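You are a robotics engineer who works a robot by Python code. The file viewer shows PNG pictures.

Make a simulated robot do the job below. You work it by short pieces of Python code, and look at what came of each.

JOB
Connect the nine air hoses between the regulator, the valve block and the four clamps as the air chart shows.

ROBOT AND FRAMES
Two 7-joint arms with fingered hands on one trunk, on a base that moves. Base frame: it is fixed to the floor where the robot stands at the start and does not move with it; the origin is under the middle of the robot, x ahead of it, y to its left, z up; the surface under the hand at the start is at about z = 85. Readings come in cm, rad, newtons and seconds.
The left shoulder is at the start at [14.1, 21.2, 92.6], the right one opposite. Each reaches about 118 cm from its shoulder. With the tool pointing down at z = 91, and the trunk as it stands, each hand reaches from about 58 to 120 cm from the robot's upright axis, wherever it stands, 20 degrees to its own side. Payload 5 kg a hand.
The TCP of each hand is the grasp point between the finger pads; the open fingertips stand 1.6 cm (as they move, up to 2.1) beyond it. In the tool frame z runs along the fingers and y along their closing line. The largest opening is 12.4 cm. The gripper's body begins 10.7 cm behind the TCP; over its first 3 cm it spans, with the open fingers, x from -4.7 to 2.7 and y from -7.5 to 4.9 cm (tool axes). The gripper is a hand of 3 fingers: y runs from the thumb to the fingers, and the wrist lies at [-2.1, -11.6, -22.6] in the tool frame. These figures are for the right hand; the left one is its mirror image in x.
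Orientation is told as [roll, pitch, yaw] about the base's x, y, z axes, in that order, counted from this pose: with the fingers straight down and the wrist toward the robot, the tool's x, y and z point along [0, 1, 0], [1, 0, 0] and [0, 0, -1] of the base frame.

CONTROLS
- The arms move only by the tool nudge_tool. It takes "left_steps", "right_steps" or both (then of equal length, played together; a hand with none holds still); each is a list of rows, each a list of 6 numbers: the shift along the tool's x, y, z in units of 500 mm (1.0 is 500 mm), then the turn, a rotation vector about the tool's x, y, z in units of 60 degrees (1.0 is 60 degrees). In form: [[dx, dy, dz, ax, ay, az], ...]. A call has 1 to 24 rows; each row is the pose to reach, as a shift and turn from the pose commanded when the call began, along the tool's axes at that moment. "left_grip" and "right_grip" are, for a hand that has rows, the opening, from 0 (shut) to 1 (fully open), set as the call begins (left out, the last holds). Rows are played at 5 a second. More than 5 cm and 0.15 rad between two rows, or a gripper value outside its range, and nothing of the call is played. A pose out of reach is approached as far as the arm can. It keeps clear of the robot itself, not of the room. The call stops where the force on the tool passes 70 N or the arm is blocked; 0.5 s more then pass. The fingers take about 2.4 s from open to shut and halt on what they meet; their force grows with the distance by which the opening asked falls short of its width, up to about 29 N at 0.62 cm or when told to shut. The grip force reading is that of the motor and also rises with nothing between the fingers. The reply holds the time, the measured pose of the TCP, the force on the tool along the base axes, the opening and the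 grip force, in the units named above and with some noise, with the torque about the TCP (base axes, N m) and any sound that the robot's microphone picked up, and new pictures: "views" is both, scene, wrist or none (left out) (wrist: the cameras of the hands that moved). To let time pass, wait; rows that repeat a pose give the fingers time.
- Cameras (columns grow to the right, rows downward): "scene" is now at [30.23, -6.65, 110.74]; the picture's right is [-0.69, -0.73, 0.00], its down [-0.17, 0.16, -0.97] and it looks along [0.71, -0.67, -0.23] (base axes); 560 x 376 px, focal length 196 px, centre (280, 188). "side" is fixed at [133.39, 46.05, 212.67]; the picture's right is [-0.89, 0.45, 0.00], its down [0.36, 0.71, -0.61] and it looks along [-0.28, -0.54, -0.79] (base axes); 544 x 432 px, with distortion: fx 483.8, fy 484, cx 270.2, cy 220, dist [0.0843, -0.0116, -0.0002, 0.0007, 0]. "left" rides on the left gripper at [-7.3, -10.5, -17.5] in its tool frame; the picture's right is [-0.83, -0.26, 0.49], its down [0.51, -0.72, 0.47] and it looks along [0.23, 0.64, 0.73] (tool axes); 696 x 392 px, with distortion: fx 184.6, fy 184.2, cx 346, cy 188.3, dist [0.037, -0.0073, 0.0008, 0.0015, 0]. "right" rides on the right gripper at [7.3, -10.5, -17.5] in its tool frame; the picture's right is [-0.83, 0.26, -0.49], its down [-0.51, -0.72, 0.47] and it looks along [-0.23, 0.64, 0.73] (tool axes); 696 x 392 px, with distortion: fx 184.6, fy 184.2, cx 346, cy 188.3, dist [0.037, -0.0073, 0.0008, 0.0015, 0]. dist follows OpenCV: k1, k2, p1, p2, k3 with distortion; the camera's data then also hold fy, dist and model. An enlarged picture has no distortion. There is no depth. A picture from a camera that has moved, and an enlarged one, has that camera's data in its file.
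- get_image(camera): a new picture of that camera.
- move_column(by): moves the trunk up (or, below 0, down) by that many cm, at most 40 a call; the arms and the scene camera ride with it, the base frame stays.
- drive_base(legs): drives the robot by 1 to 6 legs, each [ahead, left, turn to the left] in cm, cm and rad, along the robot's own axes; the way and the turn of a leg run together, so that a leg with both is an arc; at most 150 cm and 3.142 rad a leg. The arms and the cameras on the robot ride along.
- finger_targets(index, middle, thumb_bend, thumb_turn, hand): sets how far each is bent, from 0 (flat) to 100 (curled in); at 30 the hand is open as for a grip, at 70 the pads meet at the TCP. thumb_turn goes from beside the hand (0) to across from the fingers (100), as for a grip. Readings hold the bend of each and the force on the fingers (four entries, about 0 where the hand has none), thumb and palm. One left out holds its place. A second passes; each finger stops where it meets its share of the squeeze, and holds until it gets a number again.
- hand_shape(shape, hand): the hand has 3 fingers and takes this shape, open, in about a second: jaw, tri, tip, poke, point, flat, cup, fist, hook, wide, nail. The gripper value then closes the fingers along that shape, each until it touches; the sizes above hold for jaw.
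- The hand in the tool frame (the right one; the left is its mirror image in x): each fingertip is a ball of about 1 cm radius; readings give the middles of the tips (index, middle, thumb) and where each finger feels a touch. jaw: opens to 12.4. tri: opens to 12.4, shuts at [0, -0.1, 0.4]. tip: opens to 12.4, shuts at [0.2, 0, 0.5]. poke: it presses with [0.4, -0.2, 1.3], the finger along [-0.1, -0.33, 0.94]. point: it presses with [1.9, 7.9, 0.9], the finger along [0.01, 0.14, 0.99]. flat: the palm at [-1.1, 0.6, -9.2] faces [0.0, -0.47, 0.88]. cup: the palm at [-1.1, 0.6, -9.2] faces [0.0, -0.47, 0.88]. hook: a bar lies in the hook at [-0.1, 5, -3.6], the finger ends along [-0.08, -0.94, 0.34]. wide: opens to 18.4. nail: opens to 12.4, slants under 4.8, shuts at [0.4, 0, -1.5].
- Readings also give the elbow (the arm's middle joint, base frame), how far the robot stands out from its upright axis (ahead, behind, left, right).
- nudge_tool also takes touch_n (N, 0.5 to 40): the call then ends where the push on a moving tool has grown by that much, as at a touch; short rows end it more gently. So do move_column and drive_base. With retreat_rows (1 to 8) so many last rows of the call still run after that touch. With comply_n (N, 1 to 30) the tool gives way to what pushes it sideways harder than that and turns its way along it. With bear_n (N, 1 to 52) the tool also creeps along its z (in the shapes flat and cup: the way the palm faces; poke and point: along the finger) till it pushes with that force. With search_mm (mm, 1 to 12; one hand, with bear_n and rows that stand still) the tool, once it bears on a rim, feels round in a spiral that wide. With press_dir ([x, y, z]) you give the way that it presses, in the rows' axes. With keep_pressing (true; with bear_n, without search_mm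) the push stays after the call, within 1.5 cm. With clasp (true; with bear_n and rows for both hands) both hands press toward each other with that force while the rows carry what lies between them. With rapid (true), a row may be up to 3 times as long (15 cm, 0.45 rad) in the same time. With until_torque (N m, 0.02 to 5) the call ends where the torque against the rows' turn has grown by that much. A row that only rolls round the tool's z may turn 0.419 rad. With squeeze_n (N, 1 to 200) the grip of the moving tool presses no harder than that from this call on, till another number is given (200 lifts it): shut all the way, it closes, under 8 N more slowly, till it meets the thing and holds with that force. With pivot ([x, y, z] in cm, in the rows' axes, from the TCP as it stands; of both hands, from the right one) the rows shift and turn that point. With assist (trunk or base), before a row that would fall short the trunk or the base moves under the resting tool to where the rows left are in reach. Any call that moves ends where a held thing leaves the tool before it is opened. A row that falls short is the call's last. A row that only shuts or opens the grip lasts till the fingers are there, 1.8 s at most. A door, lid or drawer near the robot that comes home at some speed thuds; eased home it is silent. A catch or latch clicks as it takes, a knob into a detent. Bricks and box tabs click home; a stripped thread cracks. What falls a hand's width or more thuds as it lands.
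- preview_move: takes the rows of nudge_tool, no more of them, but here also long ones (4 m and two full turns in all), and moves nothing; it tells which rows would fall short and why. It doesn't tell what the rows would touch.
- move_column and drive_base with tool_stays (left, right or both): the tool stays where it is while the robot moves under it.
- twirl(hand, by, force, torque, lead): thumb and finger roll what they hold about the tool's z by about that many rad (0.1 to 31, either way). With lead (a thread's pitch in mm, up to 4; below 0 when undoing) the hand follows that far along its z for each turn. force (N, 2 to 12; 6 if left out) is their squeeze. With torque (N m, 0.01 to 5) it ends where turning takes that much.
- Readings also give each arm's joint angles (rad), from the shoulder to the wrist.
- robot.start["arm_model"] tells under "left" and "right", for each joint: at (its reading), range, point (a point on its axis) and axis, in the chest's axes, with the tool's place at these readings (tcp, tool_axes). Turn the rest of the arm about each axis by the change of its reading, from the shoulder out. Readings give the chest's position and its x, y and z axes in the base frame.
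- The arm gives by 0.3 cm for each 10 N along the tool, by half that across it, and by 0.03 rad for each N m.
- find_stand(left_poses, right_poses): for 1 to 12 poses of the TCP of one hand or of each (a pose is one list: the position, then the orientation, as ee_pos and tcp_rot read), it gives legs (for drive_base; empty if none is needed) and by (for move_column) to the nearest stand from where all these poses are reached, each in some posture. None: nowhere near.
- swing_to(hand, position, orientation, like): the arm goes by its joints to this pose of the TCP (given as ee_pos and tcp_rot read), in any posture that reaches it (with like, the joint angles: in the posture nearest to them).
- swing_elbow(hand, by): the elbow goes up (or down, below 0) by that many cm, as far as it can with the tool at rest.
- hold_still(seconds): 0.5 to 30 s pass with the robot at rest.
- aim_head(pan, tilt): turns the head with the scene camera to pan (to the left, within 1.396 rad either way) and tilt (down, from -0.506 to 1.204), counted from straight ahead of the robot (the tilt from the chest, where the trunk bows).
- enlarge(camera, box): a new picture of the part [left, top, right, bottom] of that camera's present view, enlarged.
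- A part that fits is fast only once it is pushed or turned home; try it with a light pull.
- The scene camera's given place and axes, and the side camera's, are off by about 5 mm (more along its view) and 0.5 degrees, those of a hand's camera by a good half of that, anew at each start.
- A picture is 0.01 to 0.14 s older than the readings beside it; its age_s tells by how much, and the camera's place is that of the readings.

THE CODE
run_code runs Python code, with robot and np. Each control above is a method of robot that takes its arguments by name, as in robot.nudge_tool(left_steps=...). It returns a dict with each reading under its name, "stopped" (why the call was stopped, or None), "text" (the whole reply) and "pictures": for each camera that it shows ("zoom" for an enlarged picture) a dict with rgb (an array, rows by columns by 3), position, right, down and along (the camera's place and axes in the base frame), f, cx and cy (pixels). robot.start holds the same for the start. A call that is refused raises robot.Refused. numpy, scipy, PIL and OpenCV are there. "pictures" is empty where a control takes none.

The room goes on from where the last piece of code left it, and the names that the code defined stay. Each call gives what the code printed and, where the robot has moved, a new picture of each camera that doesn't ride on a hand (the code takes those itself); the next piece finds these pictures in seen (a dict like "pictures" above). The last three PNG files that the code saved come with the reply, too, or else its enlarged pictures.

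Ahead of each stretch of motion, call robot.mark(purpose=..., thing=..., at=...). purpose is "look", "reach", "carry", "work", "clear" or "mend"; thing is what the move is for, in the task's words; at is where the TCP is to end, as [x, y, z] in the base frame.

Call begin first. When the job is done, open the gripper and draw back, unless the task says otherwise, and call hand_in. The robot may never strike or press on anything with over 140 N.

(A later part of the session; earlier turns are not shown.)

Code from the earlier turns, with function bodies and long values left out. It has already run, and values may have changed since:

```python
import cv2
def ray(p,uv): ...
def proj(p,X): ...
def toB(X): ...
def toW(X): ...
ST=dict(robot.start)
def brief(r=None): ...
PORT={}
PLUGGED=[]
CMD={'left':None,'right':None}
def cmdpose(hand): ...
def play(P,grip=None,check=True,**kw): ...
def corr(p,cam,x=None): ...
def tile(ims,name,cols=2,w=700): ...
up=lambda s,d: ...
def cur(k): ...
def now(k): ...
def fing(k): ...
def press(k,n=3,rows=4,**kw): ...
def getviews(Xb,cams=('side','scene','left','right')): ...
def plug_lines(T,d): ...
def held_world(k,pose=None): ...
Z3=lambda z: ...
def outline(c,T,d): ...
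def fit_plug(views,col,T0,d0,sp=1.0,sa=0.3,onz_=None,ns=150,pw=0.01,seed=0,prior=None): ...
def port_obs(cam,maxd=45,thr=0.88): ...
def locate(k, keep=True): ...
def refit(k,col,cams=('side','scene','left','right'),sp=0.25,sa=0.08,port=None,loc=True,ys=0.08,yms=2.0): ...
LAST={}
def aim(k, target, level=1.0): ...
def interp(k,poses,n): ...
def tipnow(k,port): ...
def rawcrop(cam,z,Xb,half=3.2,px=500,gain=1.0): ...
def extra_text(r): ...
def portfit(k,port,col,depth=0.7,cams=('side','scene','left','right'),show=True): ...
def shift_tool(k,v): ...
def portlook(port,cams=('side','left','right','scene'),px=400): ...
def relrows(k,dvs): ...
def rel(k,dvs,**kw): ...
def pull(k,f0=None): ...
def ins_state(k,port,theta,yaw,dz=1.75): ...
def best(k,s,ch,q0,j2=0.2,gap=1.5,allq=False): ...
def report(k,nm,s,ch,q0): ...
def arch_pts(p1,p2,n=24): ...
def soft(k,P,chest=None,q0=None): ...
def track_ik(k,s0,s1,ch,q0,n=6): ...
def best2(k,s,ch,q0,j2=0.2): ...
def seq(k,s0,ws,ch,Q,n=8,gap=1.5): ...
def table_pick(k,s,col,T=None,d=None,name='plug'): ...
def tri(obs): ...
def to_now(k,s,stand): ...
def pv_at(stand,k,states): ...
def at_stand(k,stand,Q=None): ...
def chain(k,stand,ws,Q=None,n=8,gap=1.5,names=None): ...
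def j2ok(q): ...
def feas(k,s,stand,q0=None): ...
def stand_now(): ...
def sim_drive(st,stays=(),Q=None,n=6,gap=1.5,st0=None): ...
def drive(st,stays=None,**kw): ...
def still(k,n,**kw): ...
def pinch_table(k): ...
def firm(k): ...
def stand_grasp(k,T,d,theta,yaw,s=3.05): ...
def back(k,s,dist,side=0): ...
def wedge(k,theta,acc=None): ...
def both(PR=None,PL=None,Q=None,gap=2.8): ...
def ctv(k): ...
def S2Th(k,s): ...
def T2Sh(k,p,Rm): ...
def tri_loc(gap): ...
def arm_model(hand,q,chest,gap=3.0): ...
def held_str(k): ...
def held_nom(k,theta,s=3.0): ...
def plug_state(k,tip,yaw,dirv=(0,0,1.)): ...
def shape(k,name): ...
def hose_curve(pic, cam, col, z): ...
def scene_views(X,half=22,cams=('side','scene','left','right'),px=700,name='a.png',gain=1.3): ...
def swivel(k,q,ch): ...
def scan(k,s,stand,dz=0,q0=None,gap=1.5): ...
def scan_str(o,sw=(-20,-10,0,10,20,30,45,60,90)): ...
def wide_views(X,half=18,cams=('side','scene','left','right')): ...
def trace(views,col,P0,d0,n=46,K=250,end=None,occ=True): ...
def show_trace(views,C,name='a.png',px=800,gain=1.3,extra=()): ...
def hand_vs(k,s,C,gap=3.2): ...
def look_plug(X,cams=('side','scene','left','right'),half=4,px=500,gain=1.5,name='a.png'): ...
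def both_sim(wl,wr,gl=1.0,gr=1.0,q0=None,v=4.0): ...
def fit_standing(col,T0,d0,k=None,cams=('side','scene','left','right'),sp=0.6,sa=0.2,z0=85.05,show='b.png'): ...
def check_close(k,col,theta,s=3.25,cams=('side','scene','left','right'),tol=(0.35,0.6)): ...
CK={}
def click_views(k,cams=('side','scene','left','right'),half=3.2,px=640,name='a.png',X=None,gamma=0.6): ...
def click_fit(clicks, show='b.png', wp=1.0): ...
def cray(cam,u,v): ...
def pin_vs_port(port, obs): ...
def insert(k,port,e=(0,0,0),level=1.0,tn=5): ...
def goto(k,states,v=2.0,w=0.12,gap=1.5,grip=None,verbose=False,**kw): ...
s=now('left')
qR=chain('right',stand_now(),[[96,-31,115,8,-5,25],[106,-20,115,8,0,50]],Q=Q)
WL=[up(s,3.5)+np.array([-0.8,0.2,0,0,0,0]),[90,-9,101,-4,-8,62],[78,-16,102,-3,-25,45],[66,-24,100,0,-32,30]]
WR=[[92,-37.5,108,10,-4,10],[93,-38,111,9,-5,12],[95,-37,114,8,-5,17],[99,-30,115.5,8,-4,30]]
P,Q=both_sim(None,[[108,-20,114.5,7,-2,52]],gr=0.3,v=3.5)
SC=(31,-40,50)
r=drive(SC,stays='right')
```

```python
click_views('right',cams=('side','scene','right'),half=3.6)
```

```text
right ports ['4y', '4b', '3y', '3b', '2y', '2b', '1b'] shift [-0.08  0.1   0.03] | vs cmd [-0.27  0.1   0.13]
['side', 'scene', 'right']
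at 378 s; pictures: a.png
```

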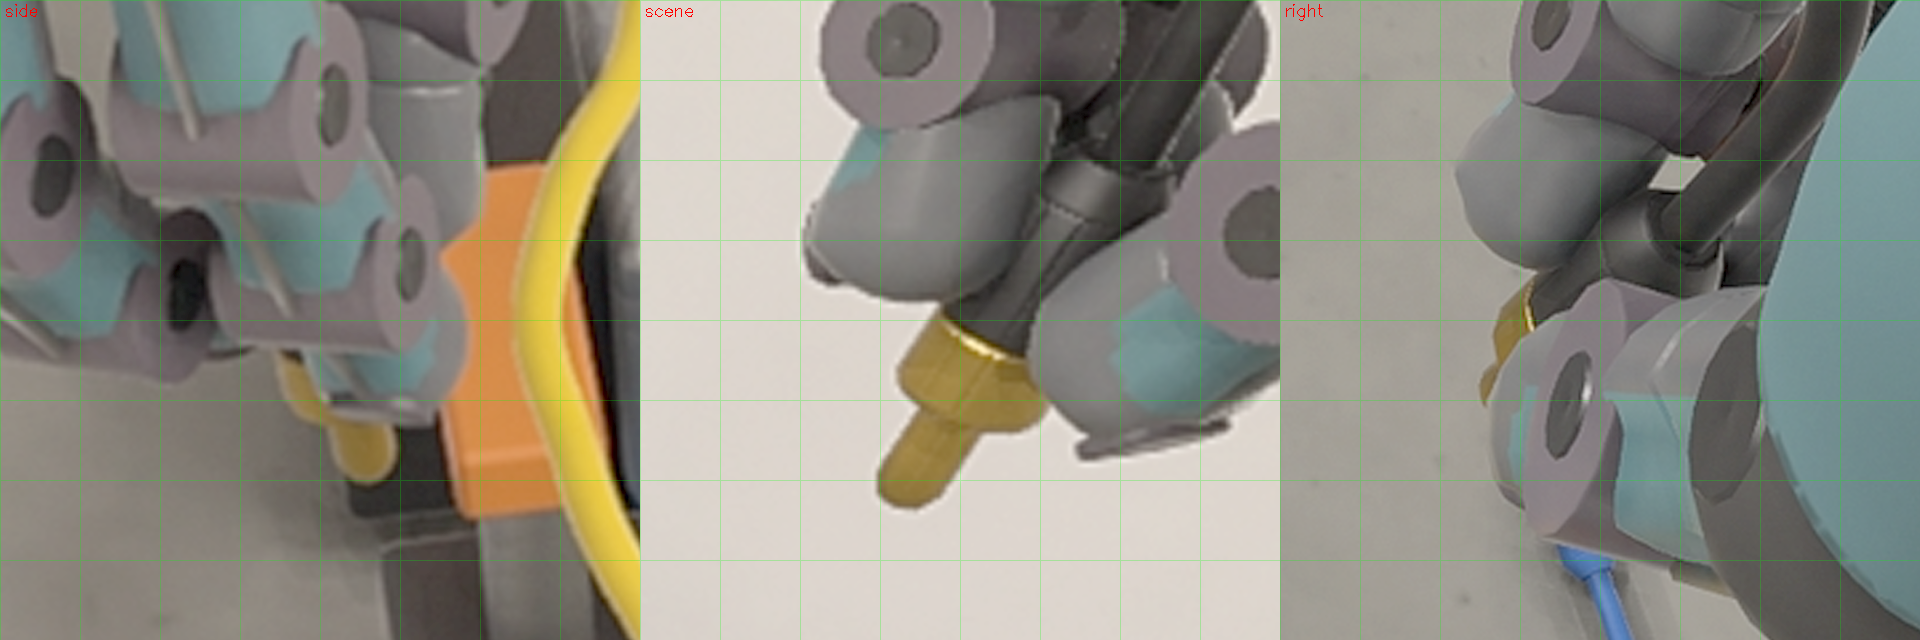

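```python
click_fit([('side',0.3,364,451),('scene',0.3,272,476),('scene',4.5,478,158),('right',4.5,406,228)],wp=0.5)
ho=plug_state('right',PORT['OUT']+Z3(1.0),95); print(np.round(ho,1))
P,Q=both_sim(None,[[112,-6,112,5,-2,72],[107,12,106,3,-2,90],up(ho,3),ho],gr=0.3,v=3.5)
```

```text
right tip [107.94 -20.68 111.56] dir [0.08 0.05 1.  ] elev 84.7 az 32.7 | in hand: theta 84.6 yawmis 7.0 pinch at 3.27 offset [-0.3   0.01 -0.03] | miss [0.32, 0.25, 0.39, 0.1]
[98.5 21.5 95.4  5.4 -7.  95. ]
 sim right N 19 | near 3.2 mtip reg 18 | chart 9.9 fa19 17 | ikerr 0.00 lim 0.40 q [ 1.13  0.3  -0.45  1.13  1.01 -1.23 -0.52] elbow [ 83.75 -30.82 106.81]
 arms apart 23.8 cam ua1 18
  arches right -2.0 fa33 1y-Cy 10
at 378 s; pictures: b.png
```

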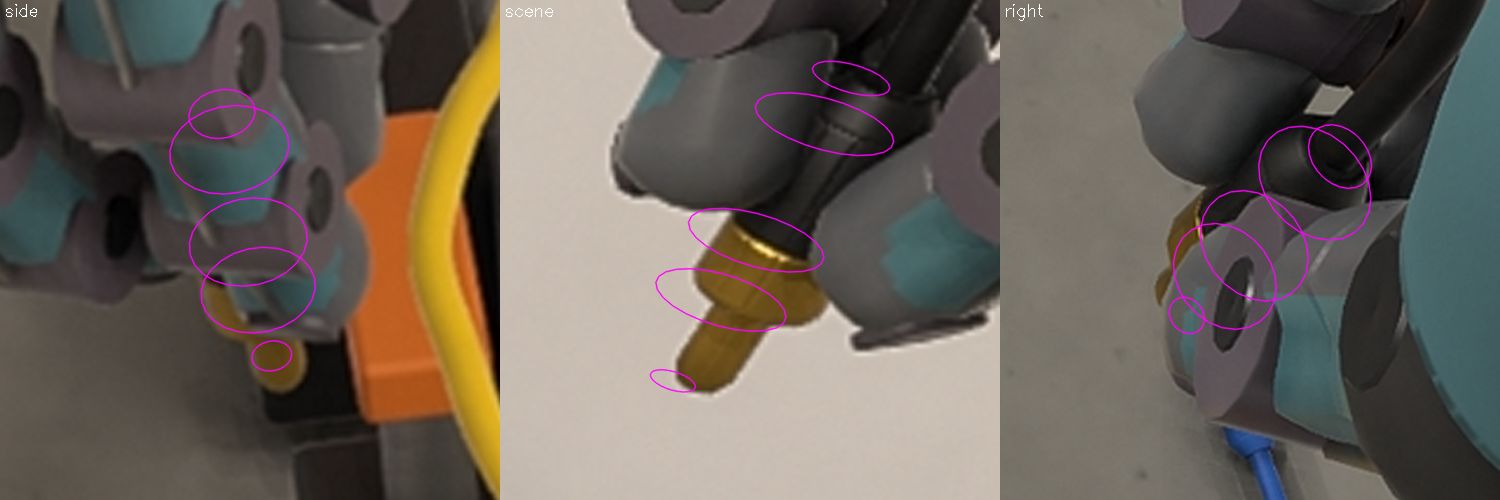

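```python
def cam_shift(cam):
    main,ob=port_obs(cam,maxd=130,thr=0.85); A=np.eye(3)/0.4**2; b=np.zeros(3)
    for z,n,uv,off in ob:
        o,v=ray(corr(z,cam),uv); Pm=(np.eye(3)-np.outer(v,v))/0.05**2; A+=Pm; b+=Pm@(toW(PORT[n])-o)
    dx=np.linalg.solve(A,b); print(cam,'ports',[x[1] for x in ob],'shift',toB(dx)); return dx
DXS=cam_shift('scene'); cam_shift('side')
z,uv,sc,px=CK['scene']; z['position']=z['position']+DXS
click_fit([('side',0.3,364,451),('scene',0.3,272,476),('scene',4.5,478,158),('right',4.5,406,228)],wp=0.5)
CURVE={}
def trace_arch(p1,p2,col,show=None,cams=('side','scene','left','right')):
    mid=(PORT[p1]+PORT[p2])/2+Z3(10); vw=wide_views(mid,19,cams)
    C=trace(vw,col,PORT[p1]+Z3(3.25),np.array([0,0,1.]),n=46,end=PORT[p2]+Z3(3.25),K=400); CURVE[(p1,p2)]=C
    print(p1,p2,'apex',np.round(C[np.argmax(C[:,2])],1),'a range',np.round([C[:,0].min(),C[:,0].max()],1))
    if show: show_trace(vw,C,name=show)
    return C
_arch_model=arch_pts
def arch_pts(p1,p2,n=24): return CURVE[(p1,p2)] if (p1,p2) in CURVE else _arch_model(p1,p2,n)
trace_arch('1y','Cy','y',show='a.png')
ho=plug_state('right',PORT['OUT']+Z3(1.0),95); print(np.round(ho,1))
P,Q=both_sim(None,[[111,-6,113,5,-2,70],[106,12,107,3,-2,88],up(ho,3),ho],gr=0.3,v=3.5)
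```

```text
scene ports ['Dy', 'Db', 'Cb', 'By', 'Bb', 'Ay', 'Ab', '4y', '4b', '3y', '3b', '2y', '2b', '1b'] shift [-0.11  0.51 -0.11]
side ports [] shift [0. 0. 0.]
right tip [107.89 -20.36 111.49] dir [0.1  0.01 0.99] elev 84.2 az 3.8 | in hand: theta 87.2 yawmis 5.9 pinch at 3.33 offset [-0.21  0.17  0.01] | miss [0.05, 0.05, 0.02, 0.0]
1y Cy apex [105.2 -26.7 108.1] a range [100.3 105.3]
[98.6 21.3 95.5  2.8 -5.9 95. ]
 sim right N 18 | near 3.3 mtip reg 17 | chart 9.5 fa14 16 | ikerr 0.00 lim 0.40 q [ 1.13  0.32 -0.47  1.16  0.98 -1.22 -0.5 ] elbow [ 83.99 -31.18 106.85]
 arms apart 24.1 cam ua1 17
  arches right 1.9 fa33 1y-Cy 7
at 378 s; pictures: b.png, a.png
```

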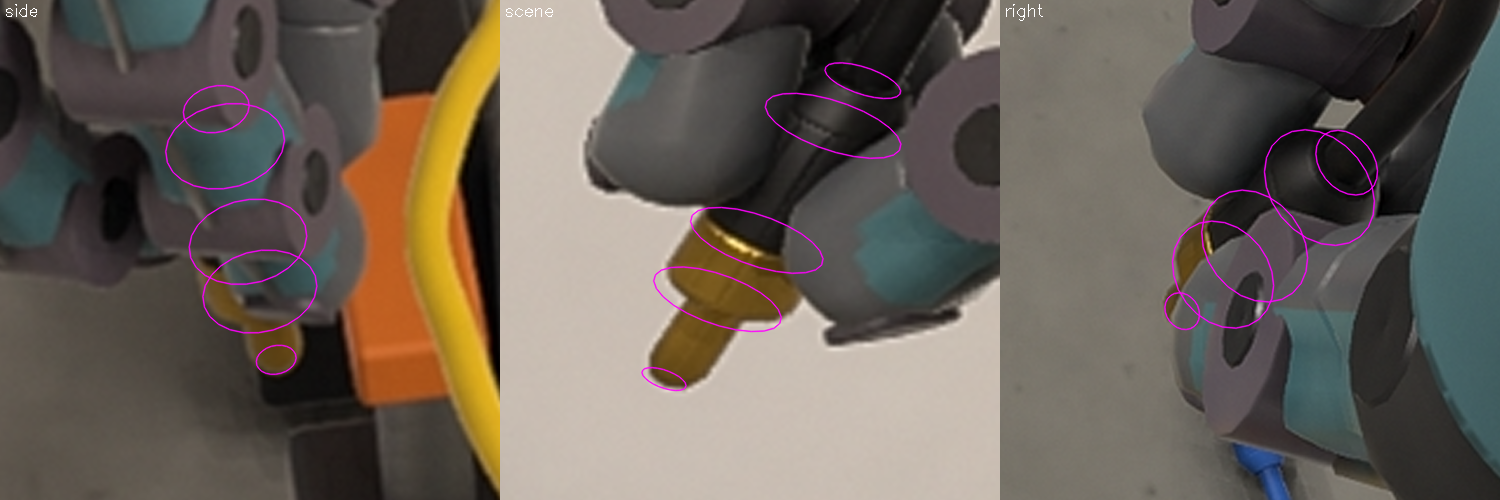

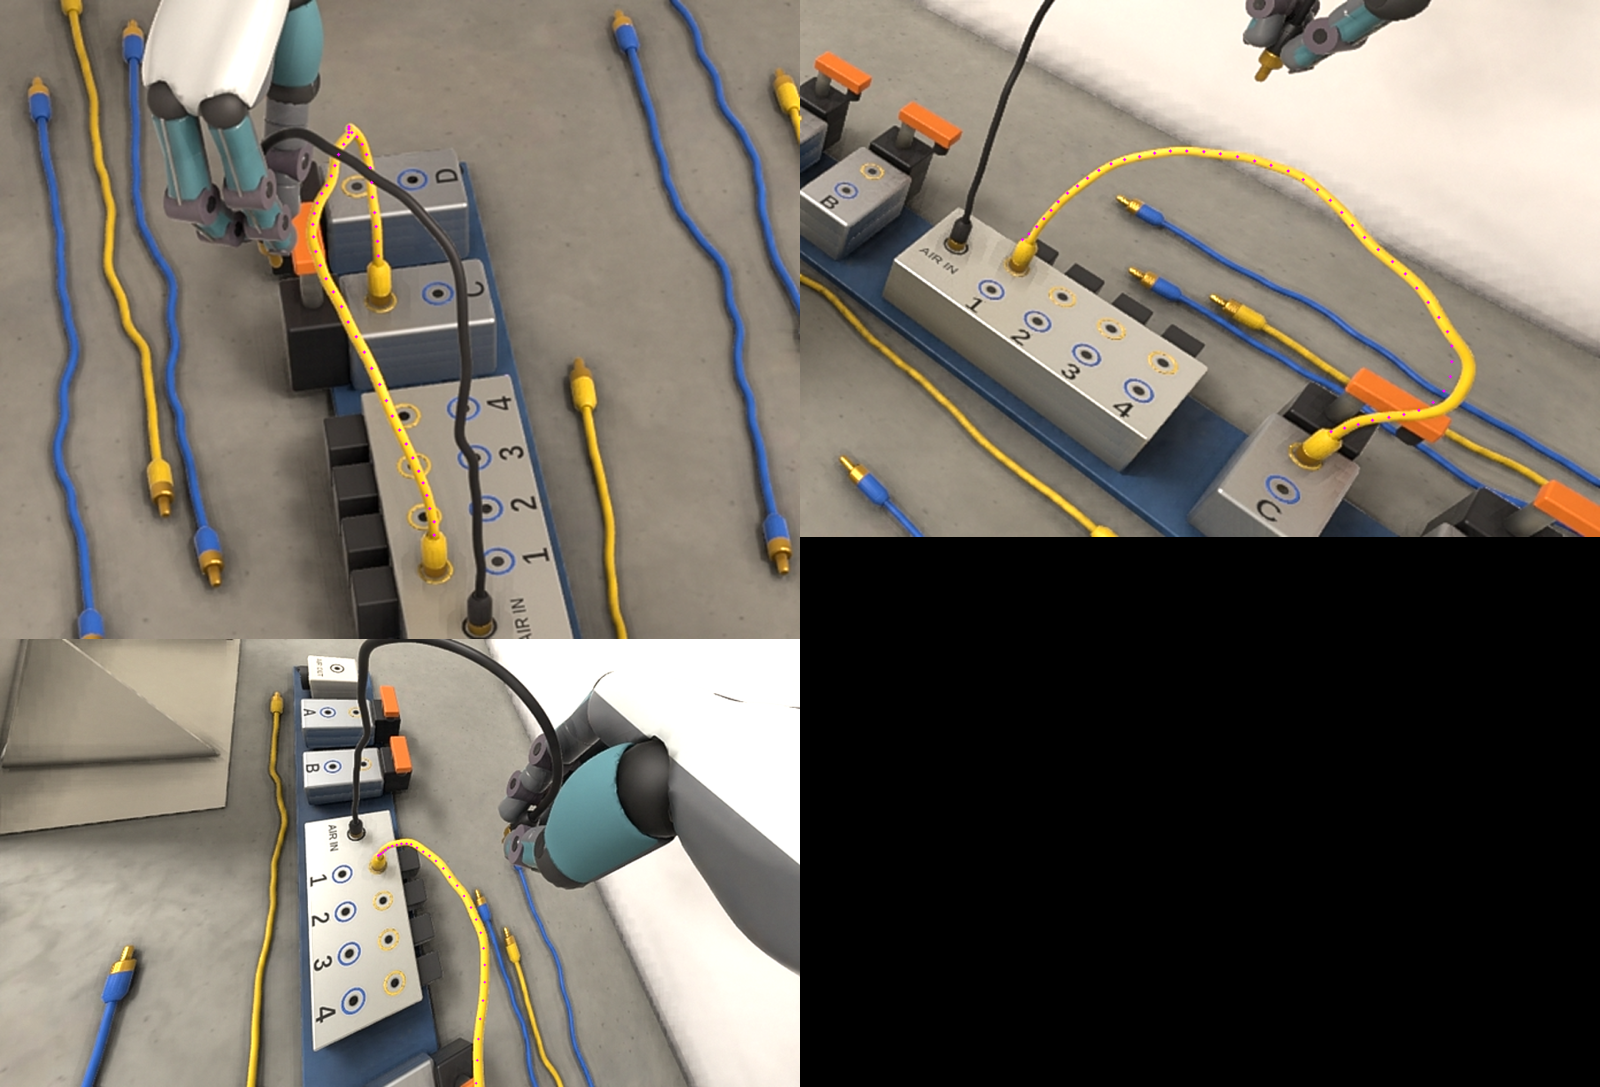

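```python
P,Q=both_sim(None,[[111,-6,113,5,-2,70],[104,14,105,3,-3,90]],gr=0.3,v=3.0)
robot.mark(purpose='carry',thing='black hose to AIR OUT',at=S2Th('right',ho)[0].tolist())
r=play(P); print(extra_text(r)); brief(); fing('right'); print(ST['right_finger forces'],ST['right_fingertips'])
scene_views([100,4,104],half=22,name='a.png',px=800);
```

```text
sim right N 14 | near 7.5 ttip armA 13 | chart 17.3 fa19 13 | ikerr 0.00 lim 0.40 q [ 1.18  0.44 -0.42  1.3   0.99 -1.4  -0.37] elbow [ 88.22 -35.14 110.05]
 arms apart 28.4 cam ua1 13
  arches right 1.7 fa33 1y-Cy 8

t 381.4 stopped None base [18.52, -47.3, 0.569] chest [19.66, -46.39, 134.67] bow 15.3
  left tcpB [ 57.47  10.05 100.53] F [-1.7, -0.2, -0.3] gap 2.3 grip 0.1 elbowB [  6.61  13.41 105.53] q [ 0.87  0.81 -1.19  2.46 -0.35 -1.7   1.38]
  right tcpB [103.85  13.77 105.29] F [-0.4, -0.1, -0.4] gap 0.27 grip 5.8 elbowB [ 88.24 -34.86 109.75] q [ 1.18  0.44 -0.42  1.3   0.99 -1.4  -0.36]
right S [103.83  14.06 104.89   3.15  -2.98  89.94] gap 0.27 grip 5.8 tips [1.21, 0.8, 0.51] [-0.05, -1.32, 0.32] ff 6.9 4.9 touch [[0.69, 0.56, 0.58], [-0.69, 0.45, 0.48], [-0.01, -0.42, 0.42]] F [-0.4, -0.1, -0.4]
[6.9, 5.9, 0.1, 0.1, 4.9, 0.0] [[1.21, 0.8, 0.51], [-1.24, 0.82, 0.4], [-0.05, -1.32, 0.32]]
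at 382 s; pictures: scene, side, a.png
```

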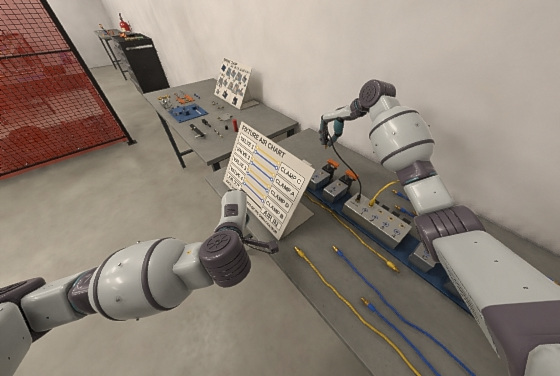

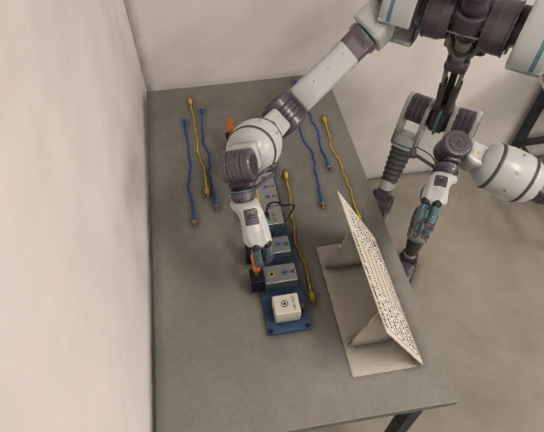

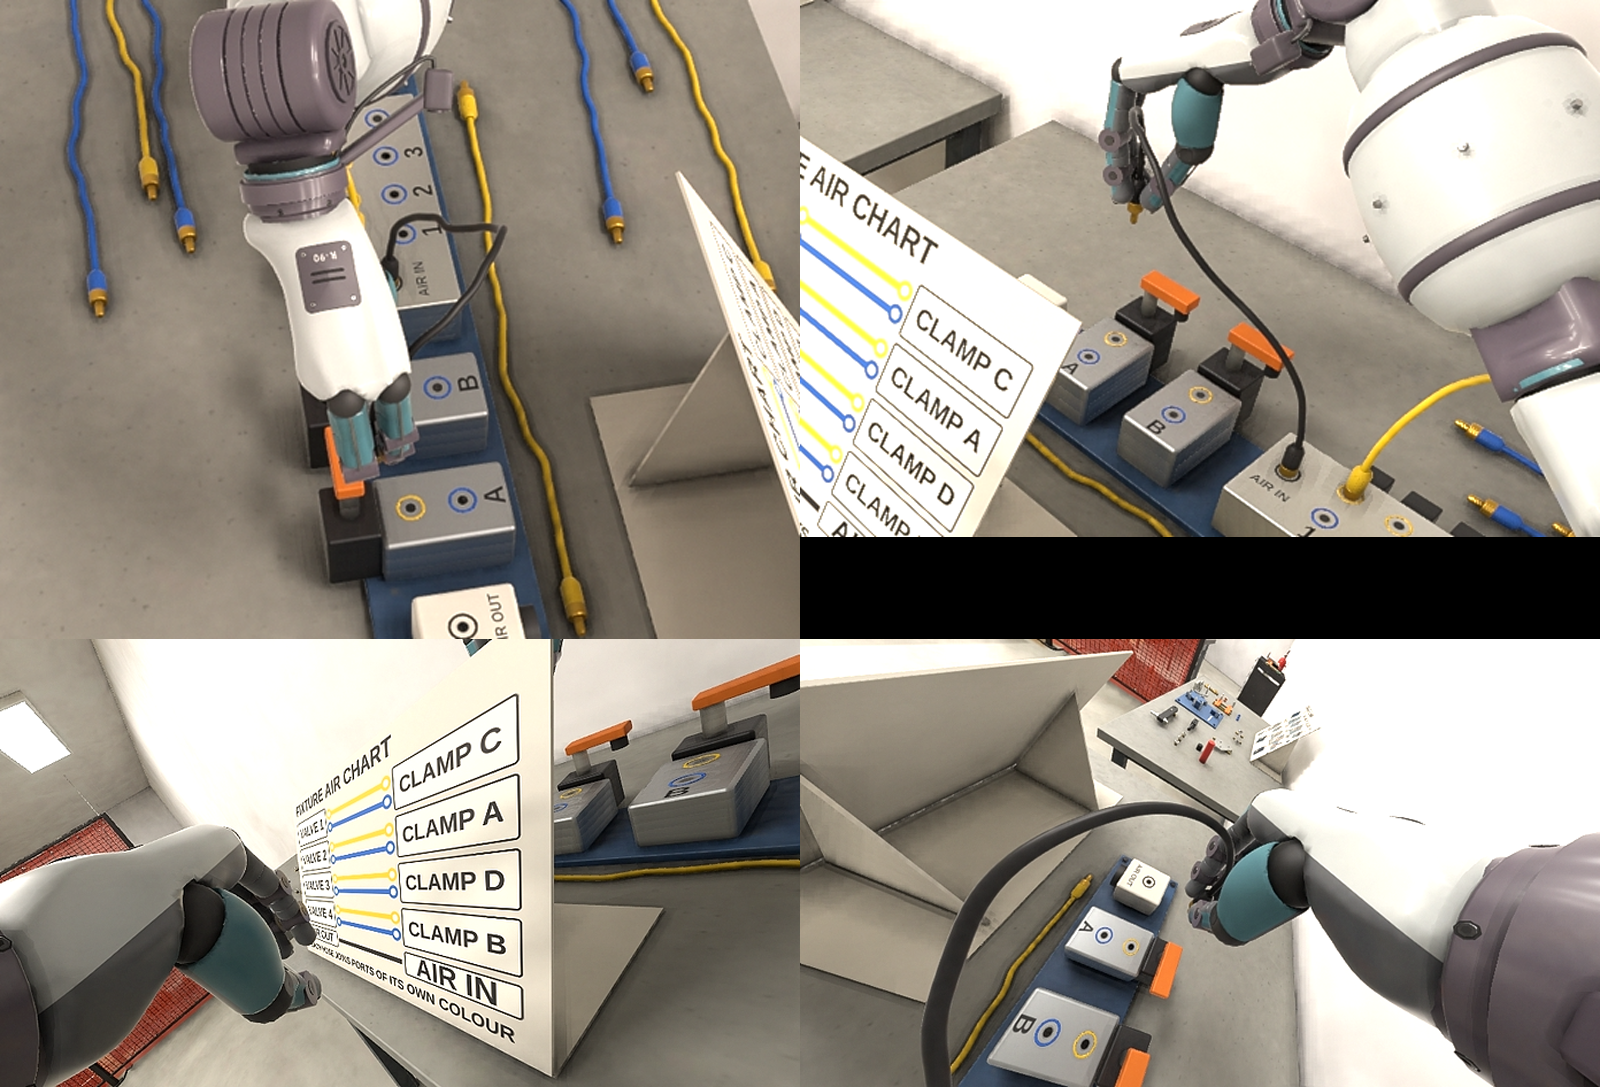

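```python
def click_views(k,cams=('side','scene','left','right'),half=3.2,px=640,name='a.png',X=None,gamma=0.6):
    pose,dx=locate(k,keep=False); T0,d0=held_world(k,pose); X=T0+2.25*d0 if X is None else X; ims=[]; CK.clear(); CK['pose']=pose; CK['k']=k
    o='left' if k=='right' else 'right'; dxs={k:dx}
    if o in cams: dxs[o]=locate(o,keep=False)[1]
    if 'scene' in cams: dxs['scene']=cam_shift('scene')
    for cam,z in getviews(X,cams):
        if cam in dxs: z['position']=z['position']+dxs[cam]
        c=corr(z,cam); uv=proj(c,toW(X))[0]; sc=px/(2*half*c['f']/((toW(X)-c['position'])@c['along'])); CK[cam]=(z,uv,sc,px)
        im=np.ascontiguousarray((255*(rawcrop(cam,z,X,half=half,px=px)/255.)**gamma).astype(np.uint8)); ov=im.copy()
        for t in range(0,px,80): cv2.line(ov,(t,0),(t,px),(0,255,0),1); cv2.line(ov,(0,t),(px,t),(0,255,0),1)
        im=cv2.addWeighted(im,0.75,ov,0.25,0); cv2.putText(im,cam,(4,16),0,0.55,(255,0,0),1)
        for s_ in (0.3,4.5):
            q=(proj(c,toW(T0+s_*d0))[0]-uv)*sc+px/2; cv2.drawMarker(im,(int(q[0]),int(q[1])),(255,0,255),cv2.MARKER_CROSS,14,1)
        ims.append(im)
    tile(ims,name,cols=min(3,len(ims)),w=px); print([c for c in CK if c not in('pose','k')])
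click_views('right',cams=('side','scene','right'))
```

```text
right ports ['By', 'Bb', 'Ay', 'Ab', 'OUT'] shift [-0.13  0.28 -0.  ] | vs cmd [-0.51  0.26 -0.12]
scene ports ['By', 'Bb', 'Ay', 'Ab', '4y', '4b', '3y', '3b', '2y', '2b', '1b'] shift [-0.1   0.51 -0.12]
['side', 'scene', 'right']
at 382 s; pictures: a.png
```

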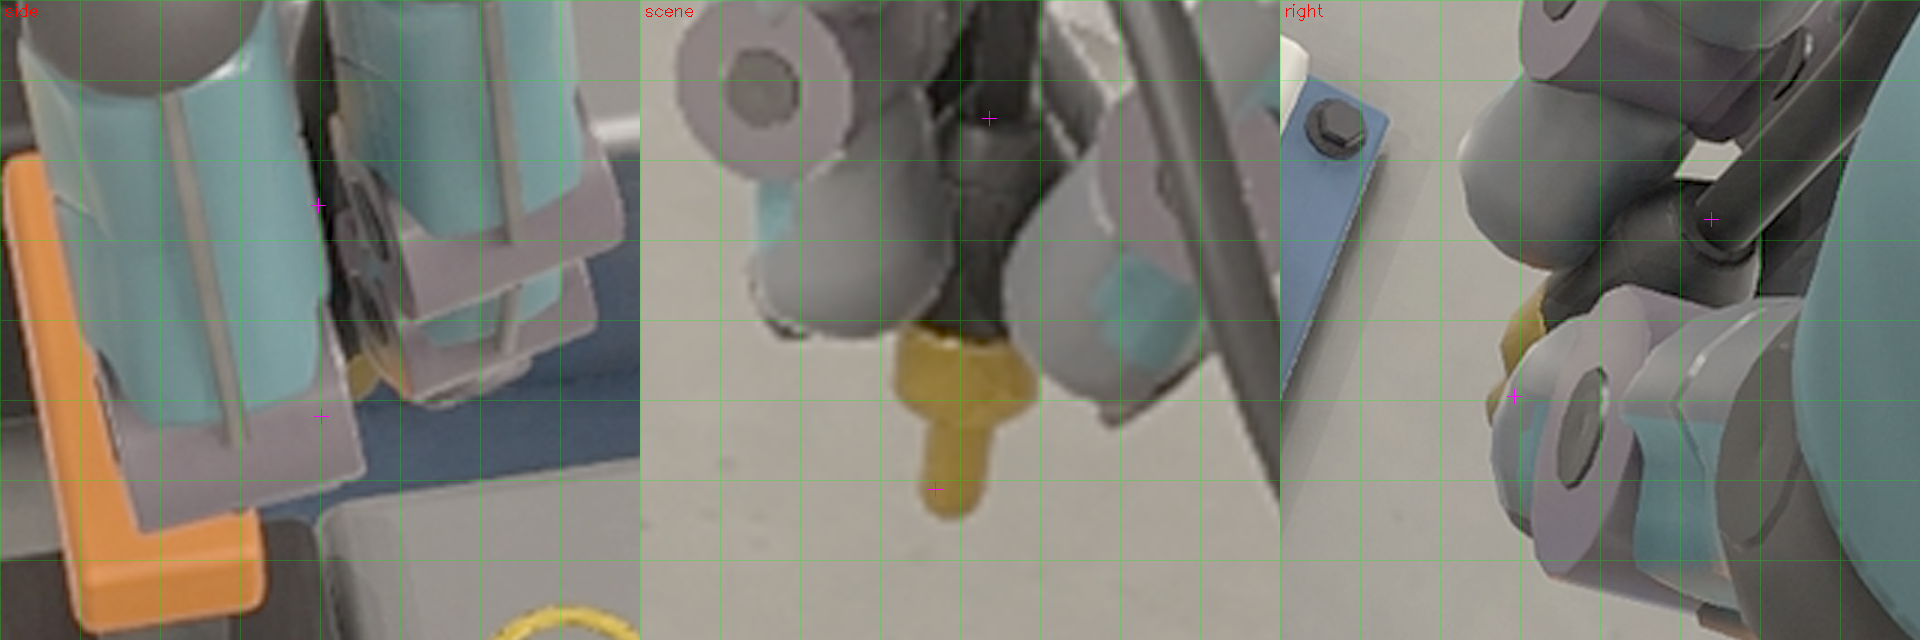

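```python
click_fit([('scene',0.3,310,489),('scene',4.5,360,118),('right',4.5,441,221),('right',0.3,234,401)],show=None)
o=toB(CK['pose'][0]-cmdpose('right')[0])
ho=plug_state('right',PORT['OUT']+Z3(1.0)-o,95); print(np.round(ho,1))
P,Q=both_sim(None,[up(ho,4)+np.array([0.7,-1,0,0,0,0]),ho],gr=0.3,v=2.5)
r=play(P); print(extra_text(r)); brief(); fing('right'); print(ST['right_finger forces'],ST['right_fingertips'])
click_views('right',cams=('side','right'),half=3.6); print(held_world('right',CK['pose'])[0]-PORT['OUT'],held_world('right',CK['pose'])[1])
scene_views([98,8,100],half=22,name='b.png',px=800,cams=('side','scene'));
```

```text
right tip [103.68  14.15 101.61] dir [0.02 0.07 1.  ] elev 85.9 az 72.7 | in hand: theta 88.2 yawmis 6.9 pinch at 3.27 offset [-0.25  0.11  0.01] | miss [0.06, 0.07, 0.01, 0.02]
[99.  21.1 95.5  1.8 -6.9 95. ]
 sim right N 7 | near 3.4 mtip reg 6 | chart 9.7 fa14 6 | ikerr 0.00 lim 0.61 q [ 1.12  0.32 -0.47  1.18  0.97 -1.21 -0.5 ] elbow [ 84.01 -31.66 106.46]
 arms apart 24.4 cam ua1 6
  arches right 3.6 fa19 1y-Cy 6

t 383.4 stopped None base [18.52, -47.3, 0.569] chest [19.66, -46.37, 134.67] bow 15.3
  left tcpB [ 57.47  10.06 100.52] F [1.4, 0.0, -1.1] gap 2.3 grip 0.0 elbowB [  6.61  13.41 105.53] q [ 0.87  0.81 -1.19  2.46 -0.35 -1.7   1.38]
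  right tcpB [99.05 20.73 95.9 ] F [0.4, 0.3, -0.9] gap 0.27 grip 6.0 elbowB [ 83.95 -31.84 106.36] q [ 1.12  0.33 -0.46  1.18  0.97 -1.21 -0.51]
right S [99.   21.05 95.52  1.95 -7.05 95.1 ] gap 0.27 grip 6.0 tips [1.21, 0.8, 0.51] [-0.05, -1.32, 0.32] ff 6.8 4.7 touch [[0.76, 0.58, 0.41], [-0.64, 0.47, 0.45], [0.01, -0.47, 0.35]] F [0.4, 0.3, -0.9]
[6.8, 5.8, 0.0, 0.0, 4.7, 0.0] [[1.21, 0.8, 0.51], [-1.24, 0.82, 0.4], [-0.05, -1.32, 0.32]]
right ports ['Ay', 'Ab', 'OUT'] shift [-0.22  0.25 -0.11] | vs cmd [-0.34  0.15 -0.09]
['side', 'right']
[ 0.17 -0.1   1.04] [ 0. -0.  1.]
at 383 s; pictures: scene, side, a.png, b.png
```

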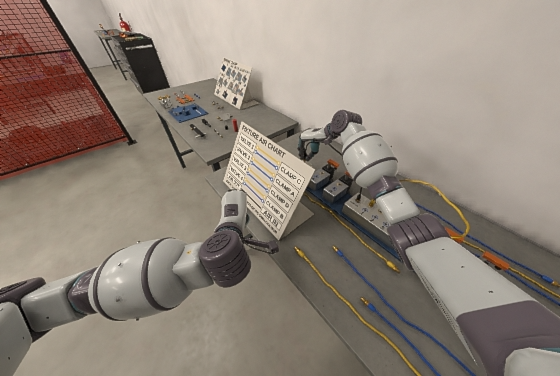

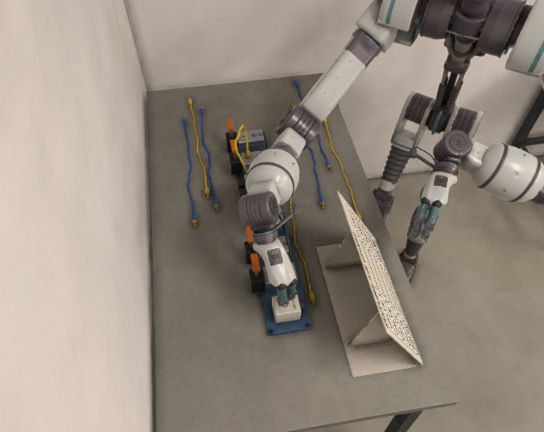

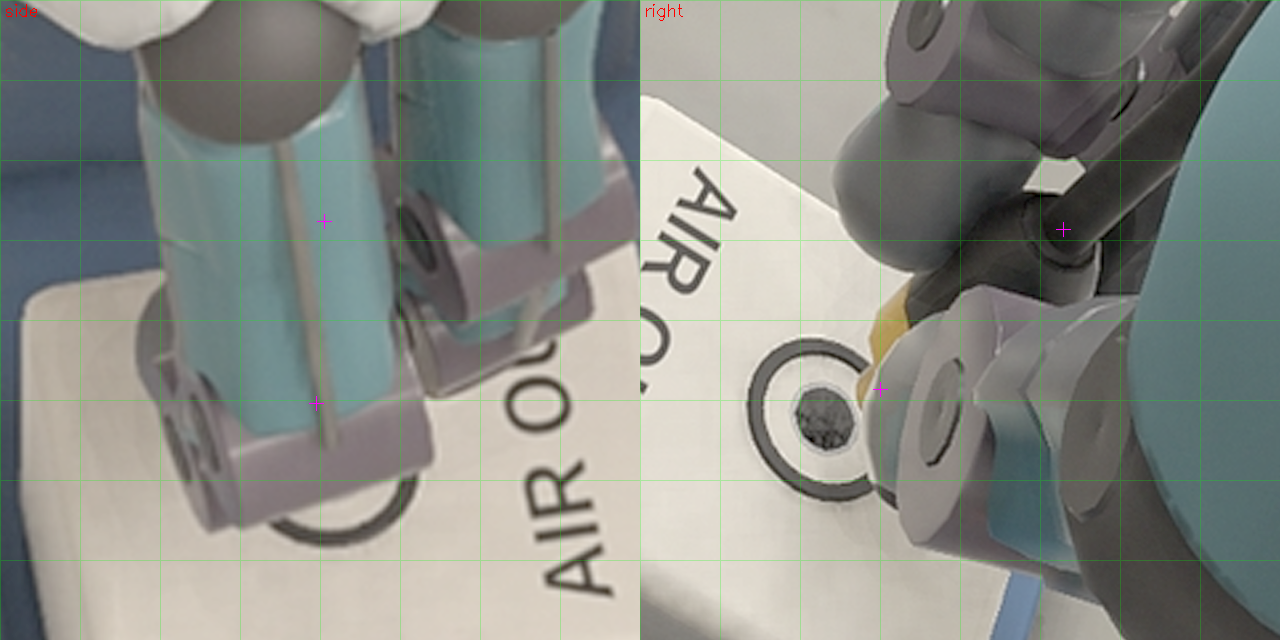

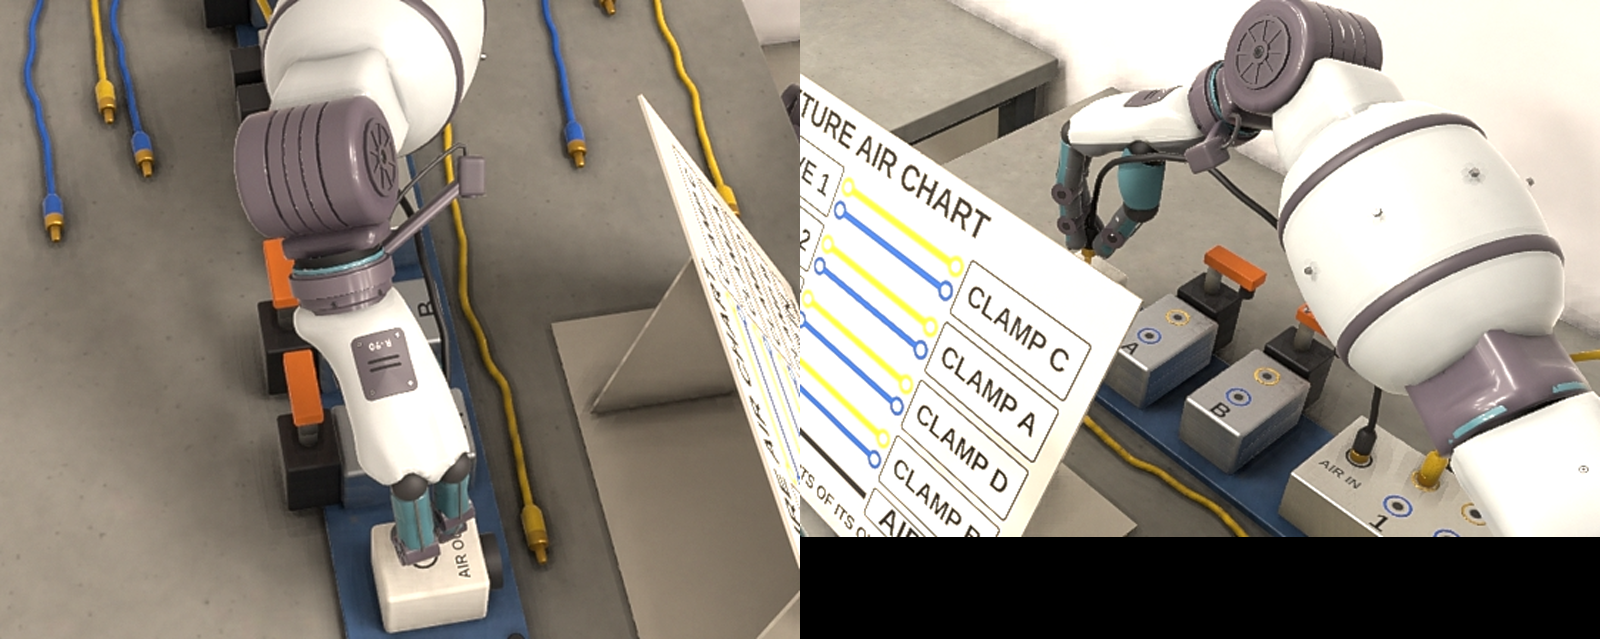

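```python
T,d=held_world('right',CK['pose']); LAST['right']=(T,d,CK['pose'])
dep=insert('right','OUT',tn=4); print(ST['right_finger forces'],ST['right_fingertips'])
look_plug(PORT['OUT']+Z3(1.5),cams=('side','scene','right'),half=3,px=600);
```

```text
STOPPED stopped in row 10 (right hand): the force on the tool changed by as much as was asked; the commanded pose now lies on the row's line, as far along as the tool got
right S [98.79 21.1  93.93  1.95 -7.05 95.1 ] gap 0.25 grip 7.6 tips [1.26, 0.9, 0.5] [-0.05, -1.32, 0.32] ff 6.3 6.3 touch [[0.72, 0.62, 0.51], [-0.67, 0.53, 0.34], [0.08, -0.34, 0.43]] F [-0.3, 0.9, -0.6]
depth by the hand 0.55 stopped in row 10 (right hand): the force on the tool change
[6.3, 5.4, 0.1, 0.0, 6.3, 0.0] [[1.26, 0.9, 0.5], [-1.29, 0.9, 0.45], [-0.05, -1.32, 0.32]]
at 386 s; pictures: scene, side, a.png
```

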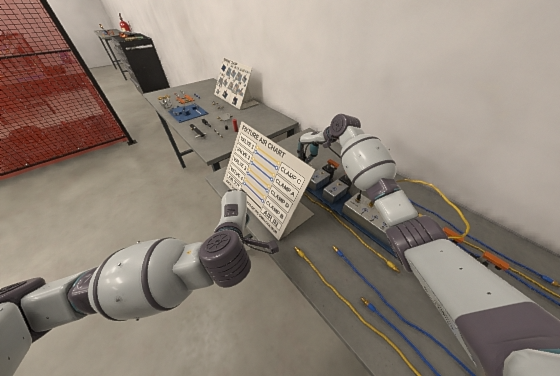

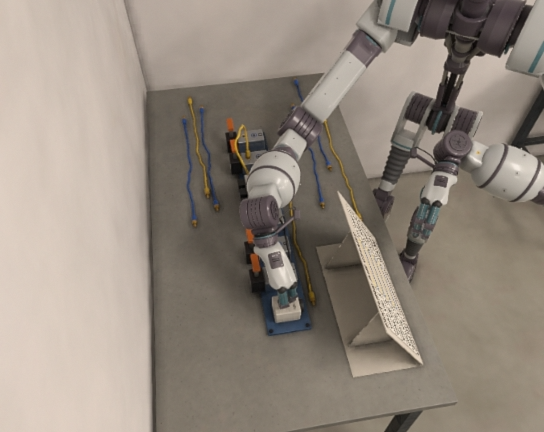

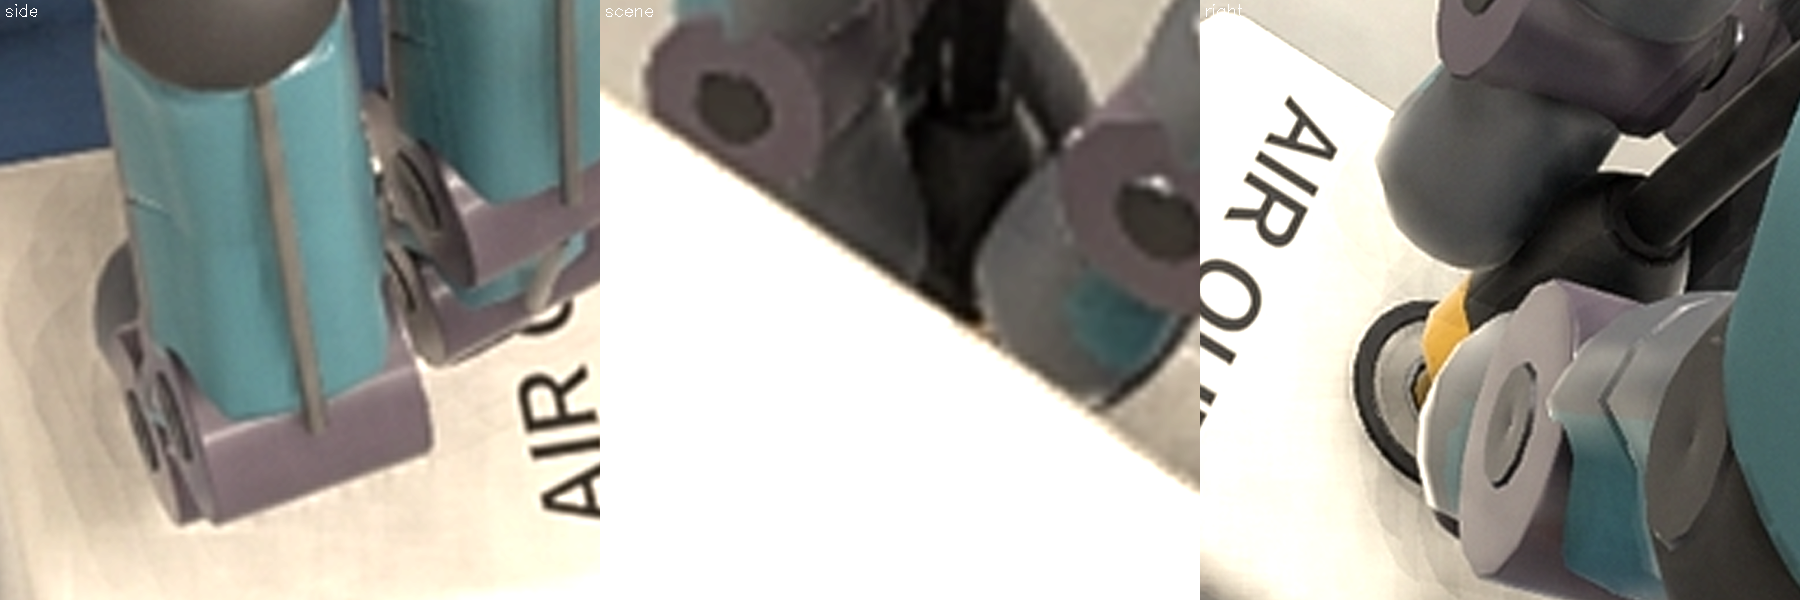

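```python
def push_home(k,port,sq=24,dz=1.6):
    robot.mark(purpose='work',thing='push the plug home in port '+port,at=(np.array(ST[k+'_ee_pos'])-Z3(0.7)).tolist())
    z0=now(k)[2]
    r=rel(k,[Z3(-z) for z in (0.0,0.4,0.8,1.2,dz,dz,1.1,0.75,0.75)],squeeze_n=sq,**{k+'_grip':0.0}); fing(k)
    print('sank %.2f'%(z0-now(k)[2]),ST[k+'_finger forces'],ST[k+'_fingertips']); return 'snap' in r['text']
ok=push_home('right','OUT'); print(ok)
look_plug(PORT['OUT']+Z3(1.5),cams=('side','scene','right'),half=3,px=600);
```

```text
right S [98.78 21.02 93.54  1.83 -6.42 95.1 ] gap 0.0 grip 24.2 tips [1.5, 0.82, 0.48] [-0.07, -0.74, 0.18] ff 14.4 20.4 touch [[0.72, 0.99, 0.35], [-0.71, 0.59, 0.01], [-0.06, 0.05, 0.29]] F [-2.4, -5.0, 4.1]
sank 0.38 [14.4, 13.4, 0.0, 0.0, 20.4, 0.0] [[1.5, 0.82, 0.48], [-1.42, 0.3, 0.22], [-0.07, -0.74, 0.18]]
False
at 388 s; pictures: scene, side, a.png
```

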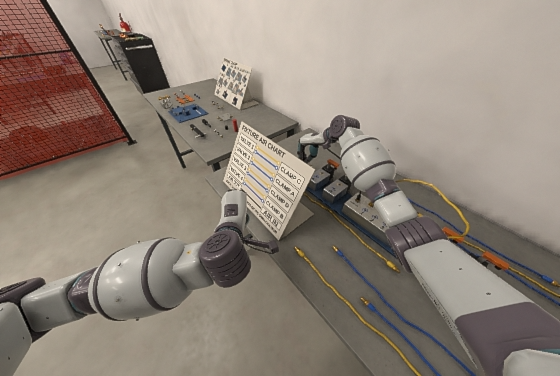

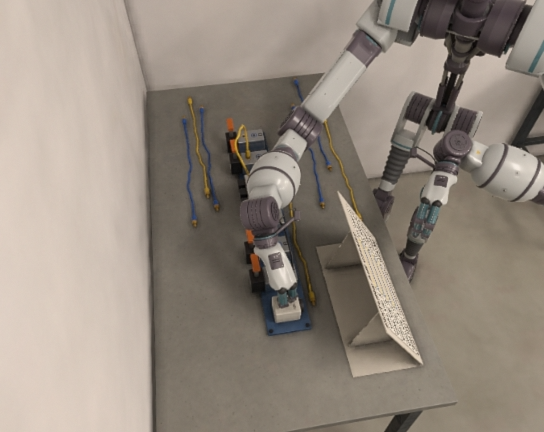

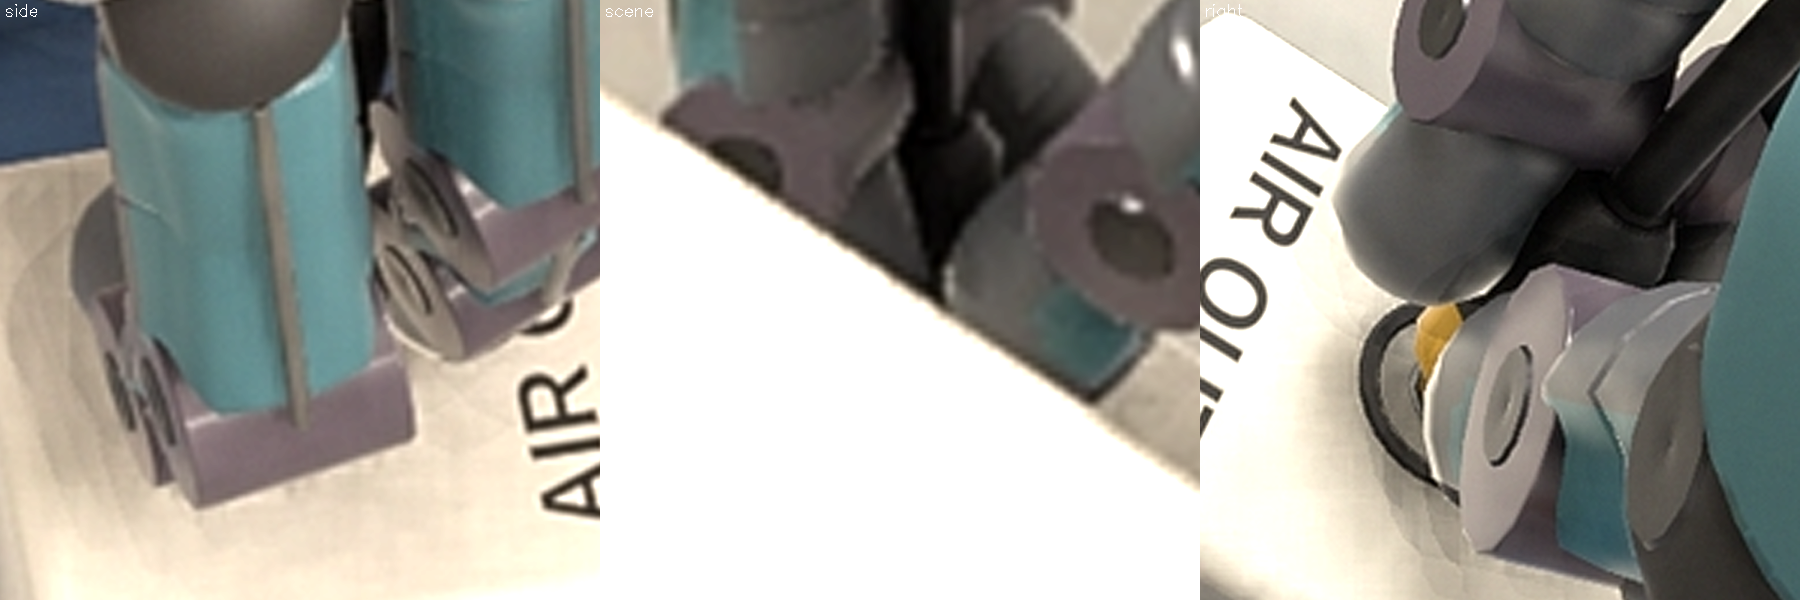

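```python
def shoulder(k,port,yaw=None,roll=None,pitch=0,n=20,o=None):
    # let go of the body, rise over the shoulder, close the tips round the hose and press home
    s=now(k); yaw=s[5] if yaw is None else yaw; roll=(3 if k=='right' else -3) if roll is None else roll
    if o is None: pose,dx=locate(k,keep=False); o=toB(dx)
    tgt=np.r_[PORT[port]+Z3(4.45)-o,roll,pitch,yaw]
    robot.mark(purpose='work',thing='press the plug home in port '+port,at=(S2Th(k,tgt)[0]-Z3(0.9)).tolist())
    s0=cur(k); r=play({k:[S2Th(k,s0+(tgt-s0)*u) for u in (0.05,0.3,0.7,1.0)]},grip={k:0.1}); fing(k)
    r=still(k,1,**{k+'_grip':0.004},squeeze_n=14); fing(k)
    for i in range(3):
        r=press(k,n=n+3*i,rows=6 if i==0 else 3); t=extra_text(r); print('press',t); fing(k)
        if 'snap' in t: return True
    return False
ok=shoulder('right','OUT'); print(ok)
look_plug(PORT['OUT']+Z3(1.5),cams=('side','scene','right'),half=3,px=600);
```

```text
right ports ['Ay', 'Ab'] shift [-0.29  0.28 -0.06] | vs cmd [-0.28  0.19 -0.09]
right S [99.04 21.36 95.58  3.09 -0.34 94.7 ] gap 1.22 grip 0.0 tips [1.33, 1.57, 0.48] [0.02, -1.69, 0.4] ff 0.0 0.0 touch None F [-0.3, -0.2, 0.2]
right S [99.01 21.38 95.59  3.09 -0.34 94.7 ] gap 0.0 grip 5.6 tips [1.29, 0.75, 0.5] [-0.01, -0.9, 0.39] ff 1.7 3.4 touch [[0.56, 0.55, 0.94], None, [-0.22, -0.13, 0.72]] F [0.05, -0.06, 0.22]
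press 
right S [99.07 21.46 95.12  2.92 -0.69 94.7 ] gap 0.0 grip 5.6 tips [1.29, 0.75, 0.5] [0.02, -0.77, 0.46] ff 5.7 12.6 touch [[0.7, 0.61, 0.8], [-0.43, 0.17, 0.77], [0.03, -0.18, 0.79]] F [0.24, -1.51, 14.35]
press 
right S [99.05 21.55 95.07  2.86 -0.8  94.75] gap 0.0 grip 4.6 tips [1.29, 0.75, 0.5] [0.02, -0.77, 0.46] ff 6.6 13.7 touch [[0.69, 0.61, 0.79], [-0.5, 0.19, 0.79], [0.05, -0.19, 0.81]] F [-0.17, -2.2, 20.35]
press heard: snap
right S [98.98 21.35 94.71  2.92 -0.8  94.58] gap 0.0 grip 5.6 tips [1.25, 0.69, 0.46] [-0.11, -0.87, 0.4] ff 7.7 14.1 touch [[0.74, 0.63, 0.8], [-0.55, 0.1, 0.7], [0.03, -0.15, 0.75]] F [-0.72, -3.55, 19.9]
True
at 394 s; pictures: scene, side, a.png
```

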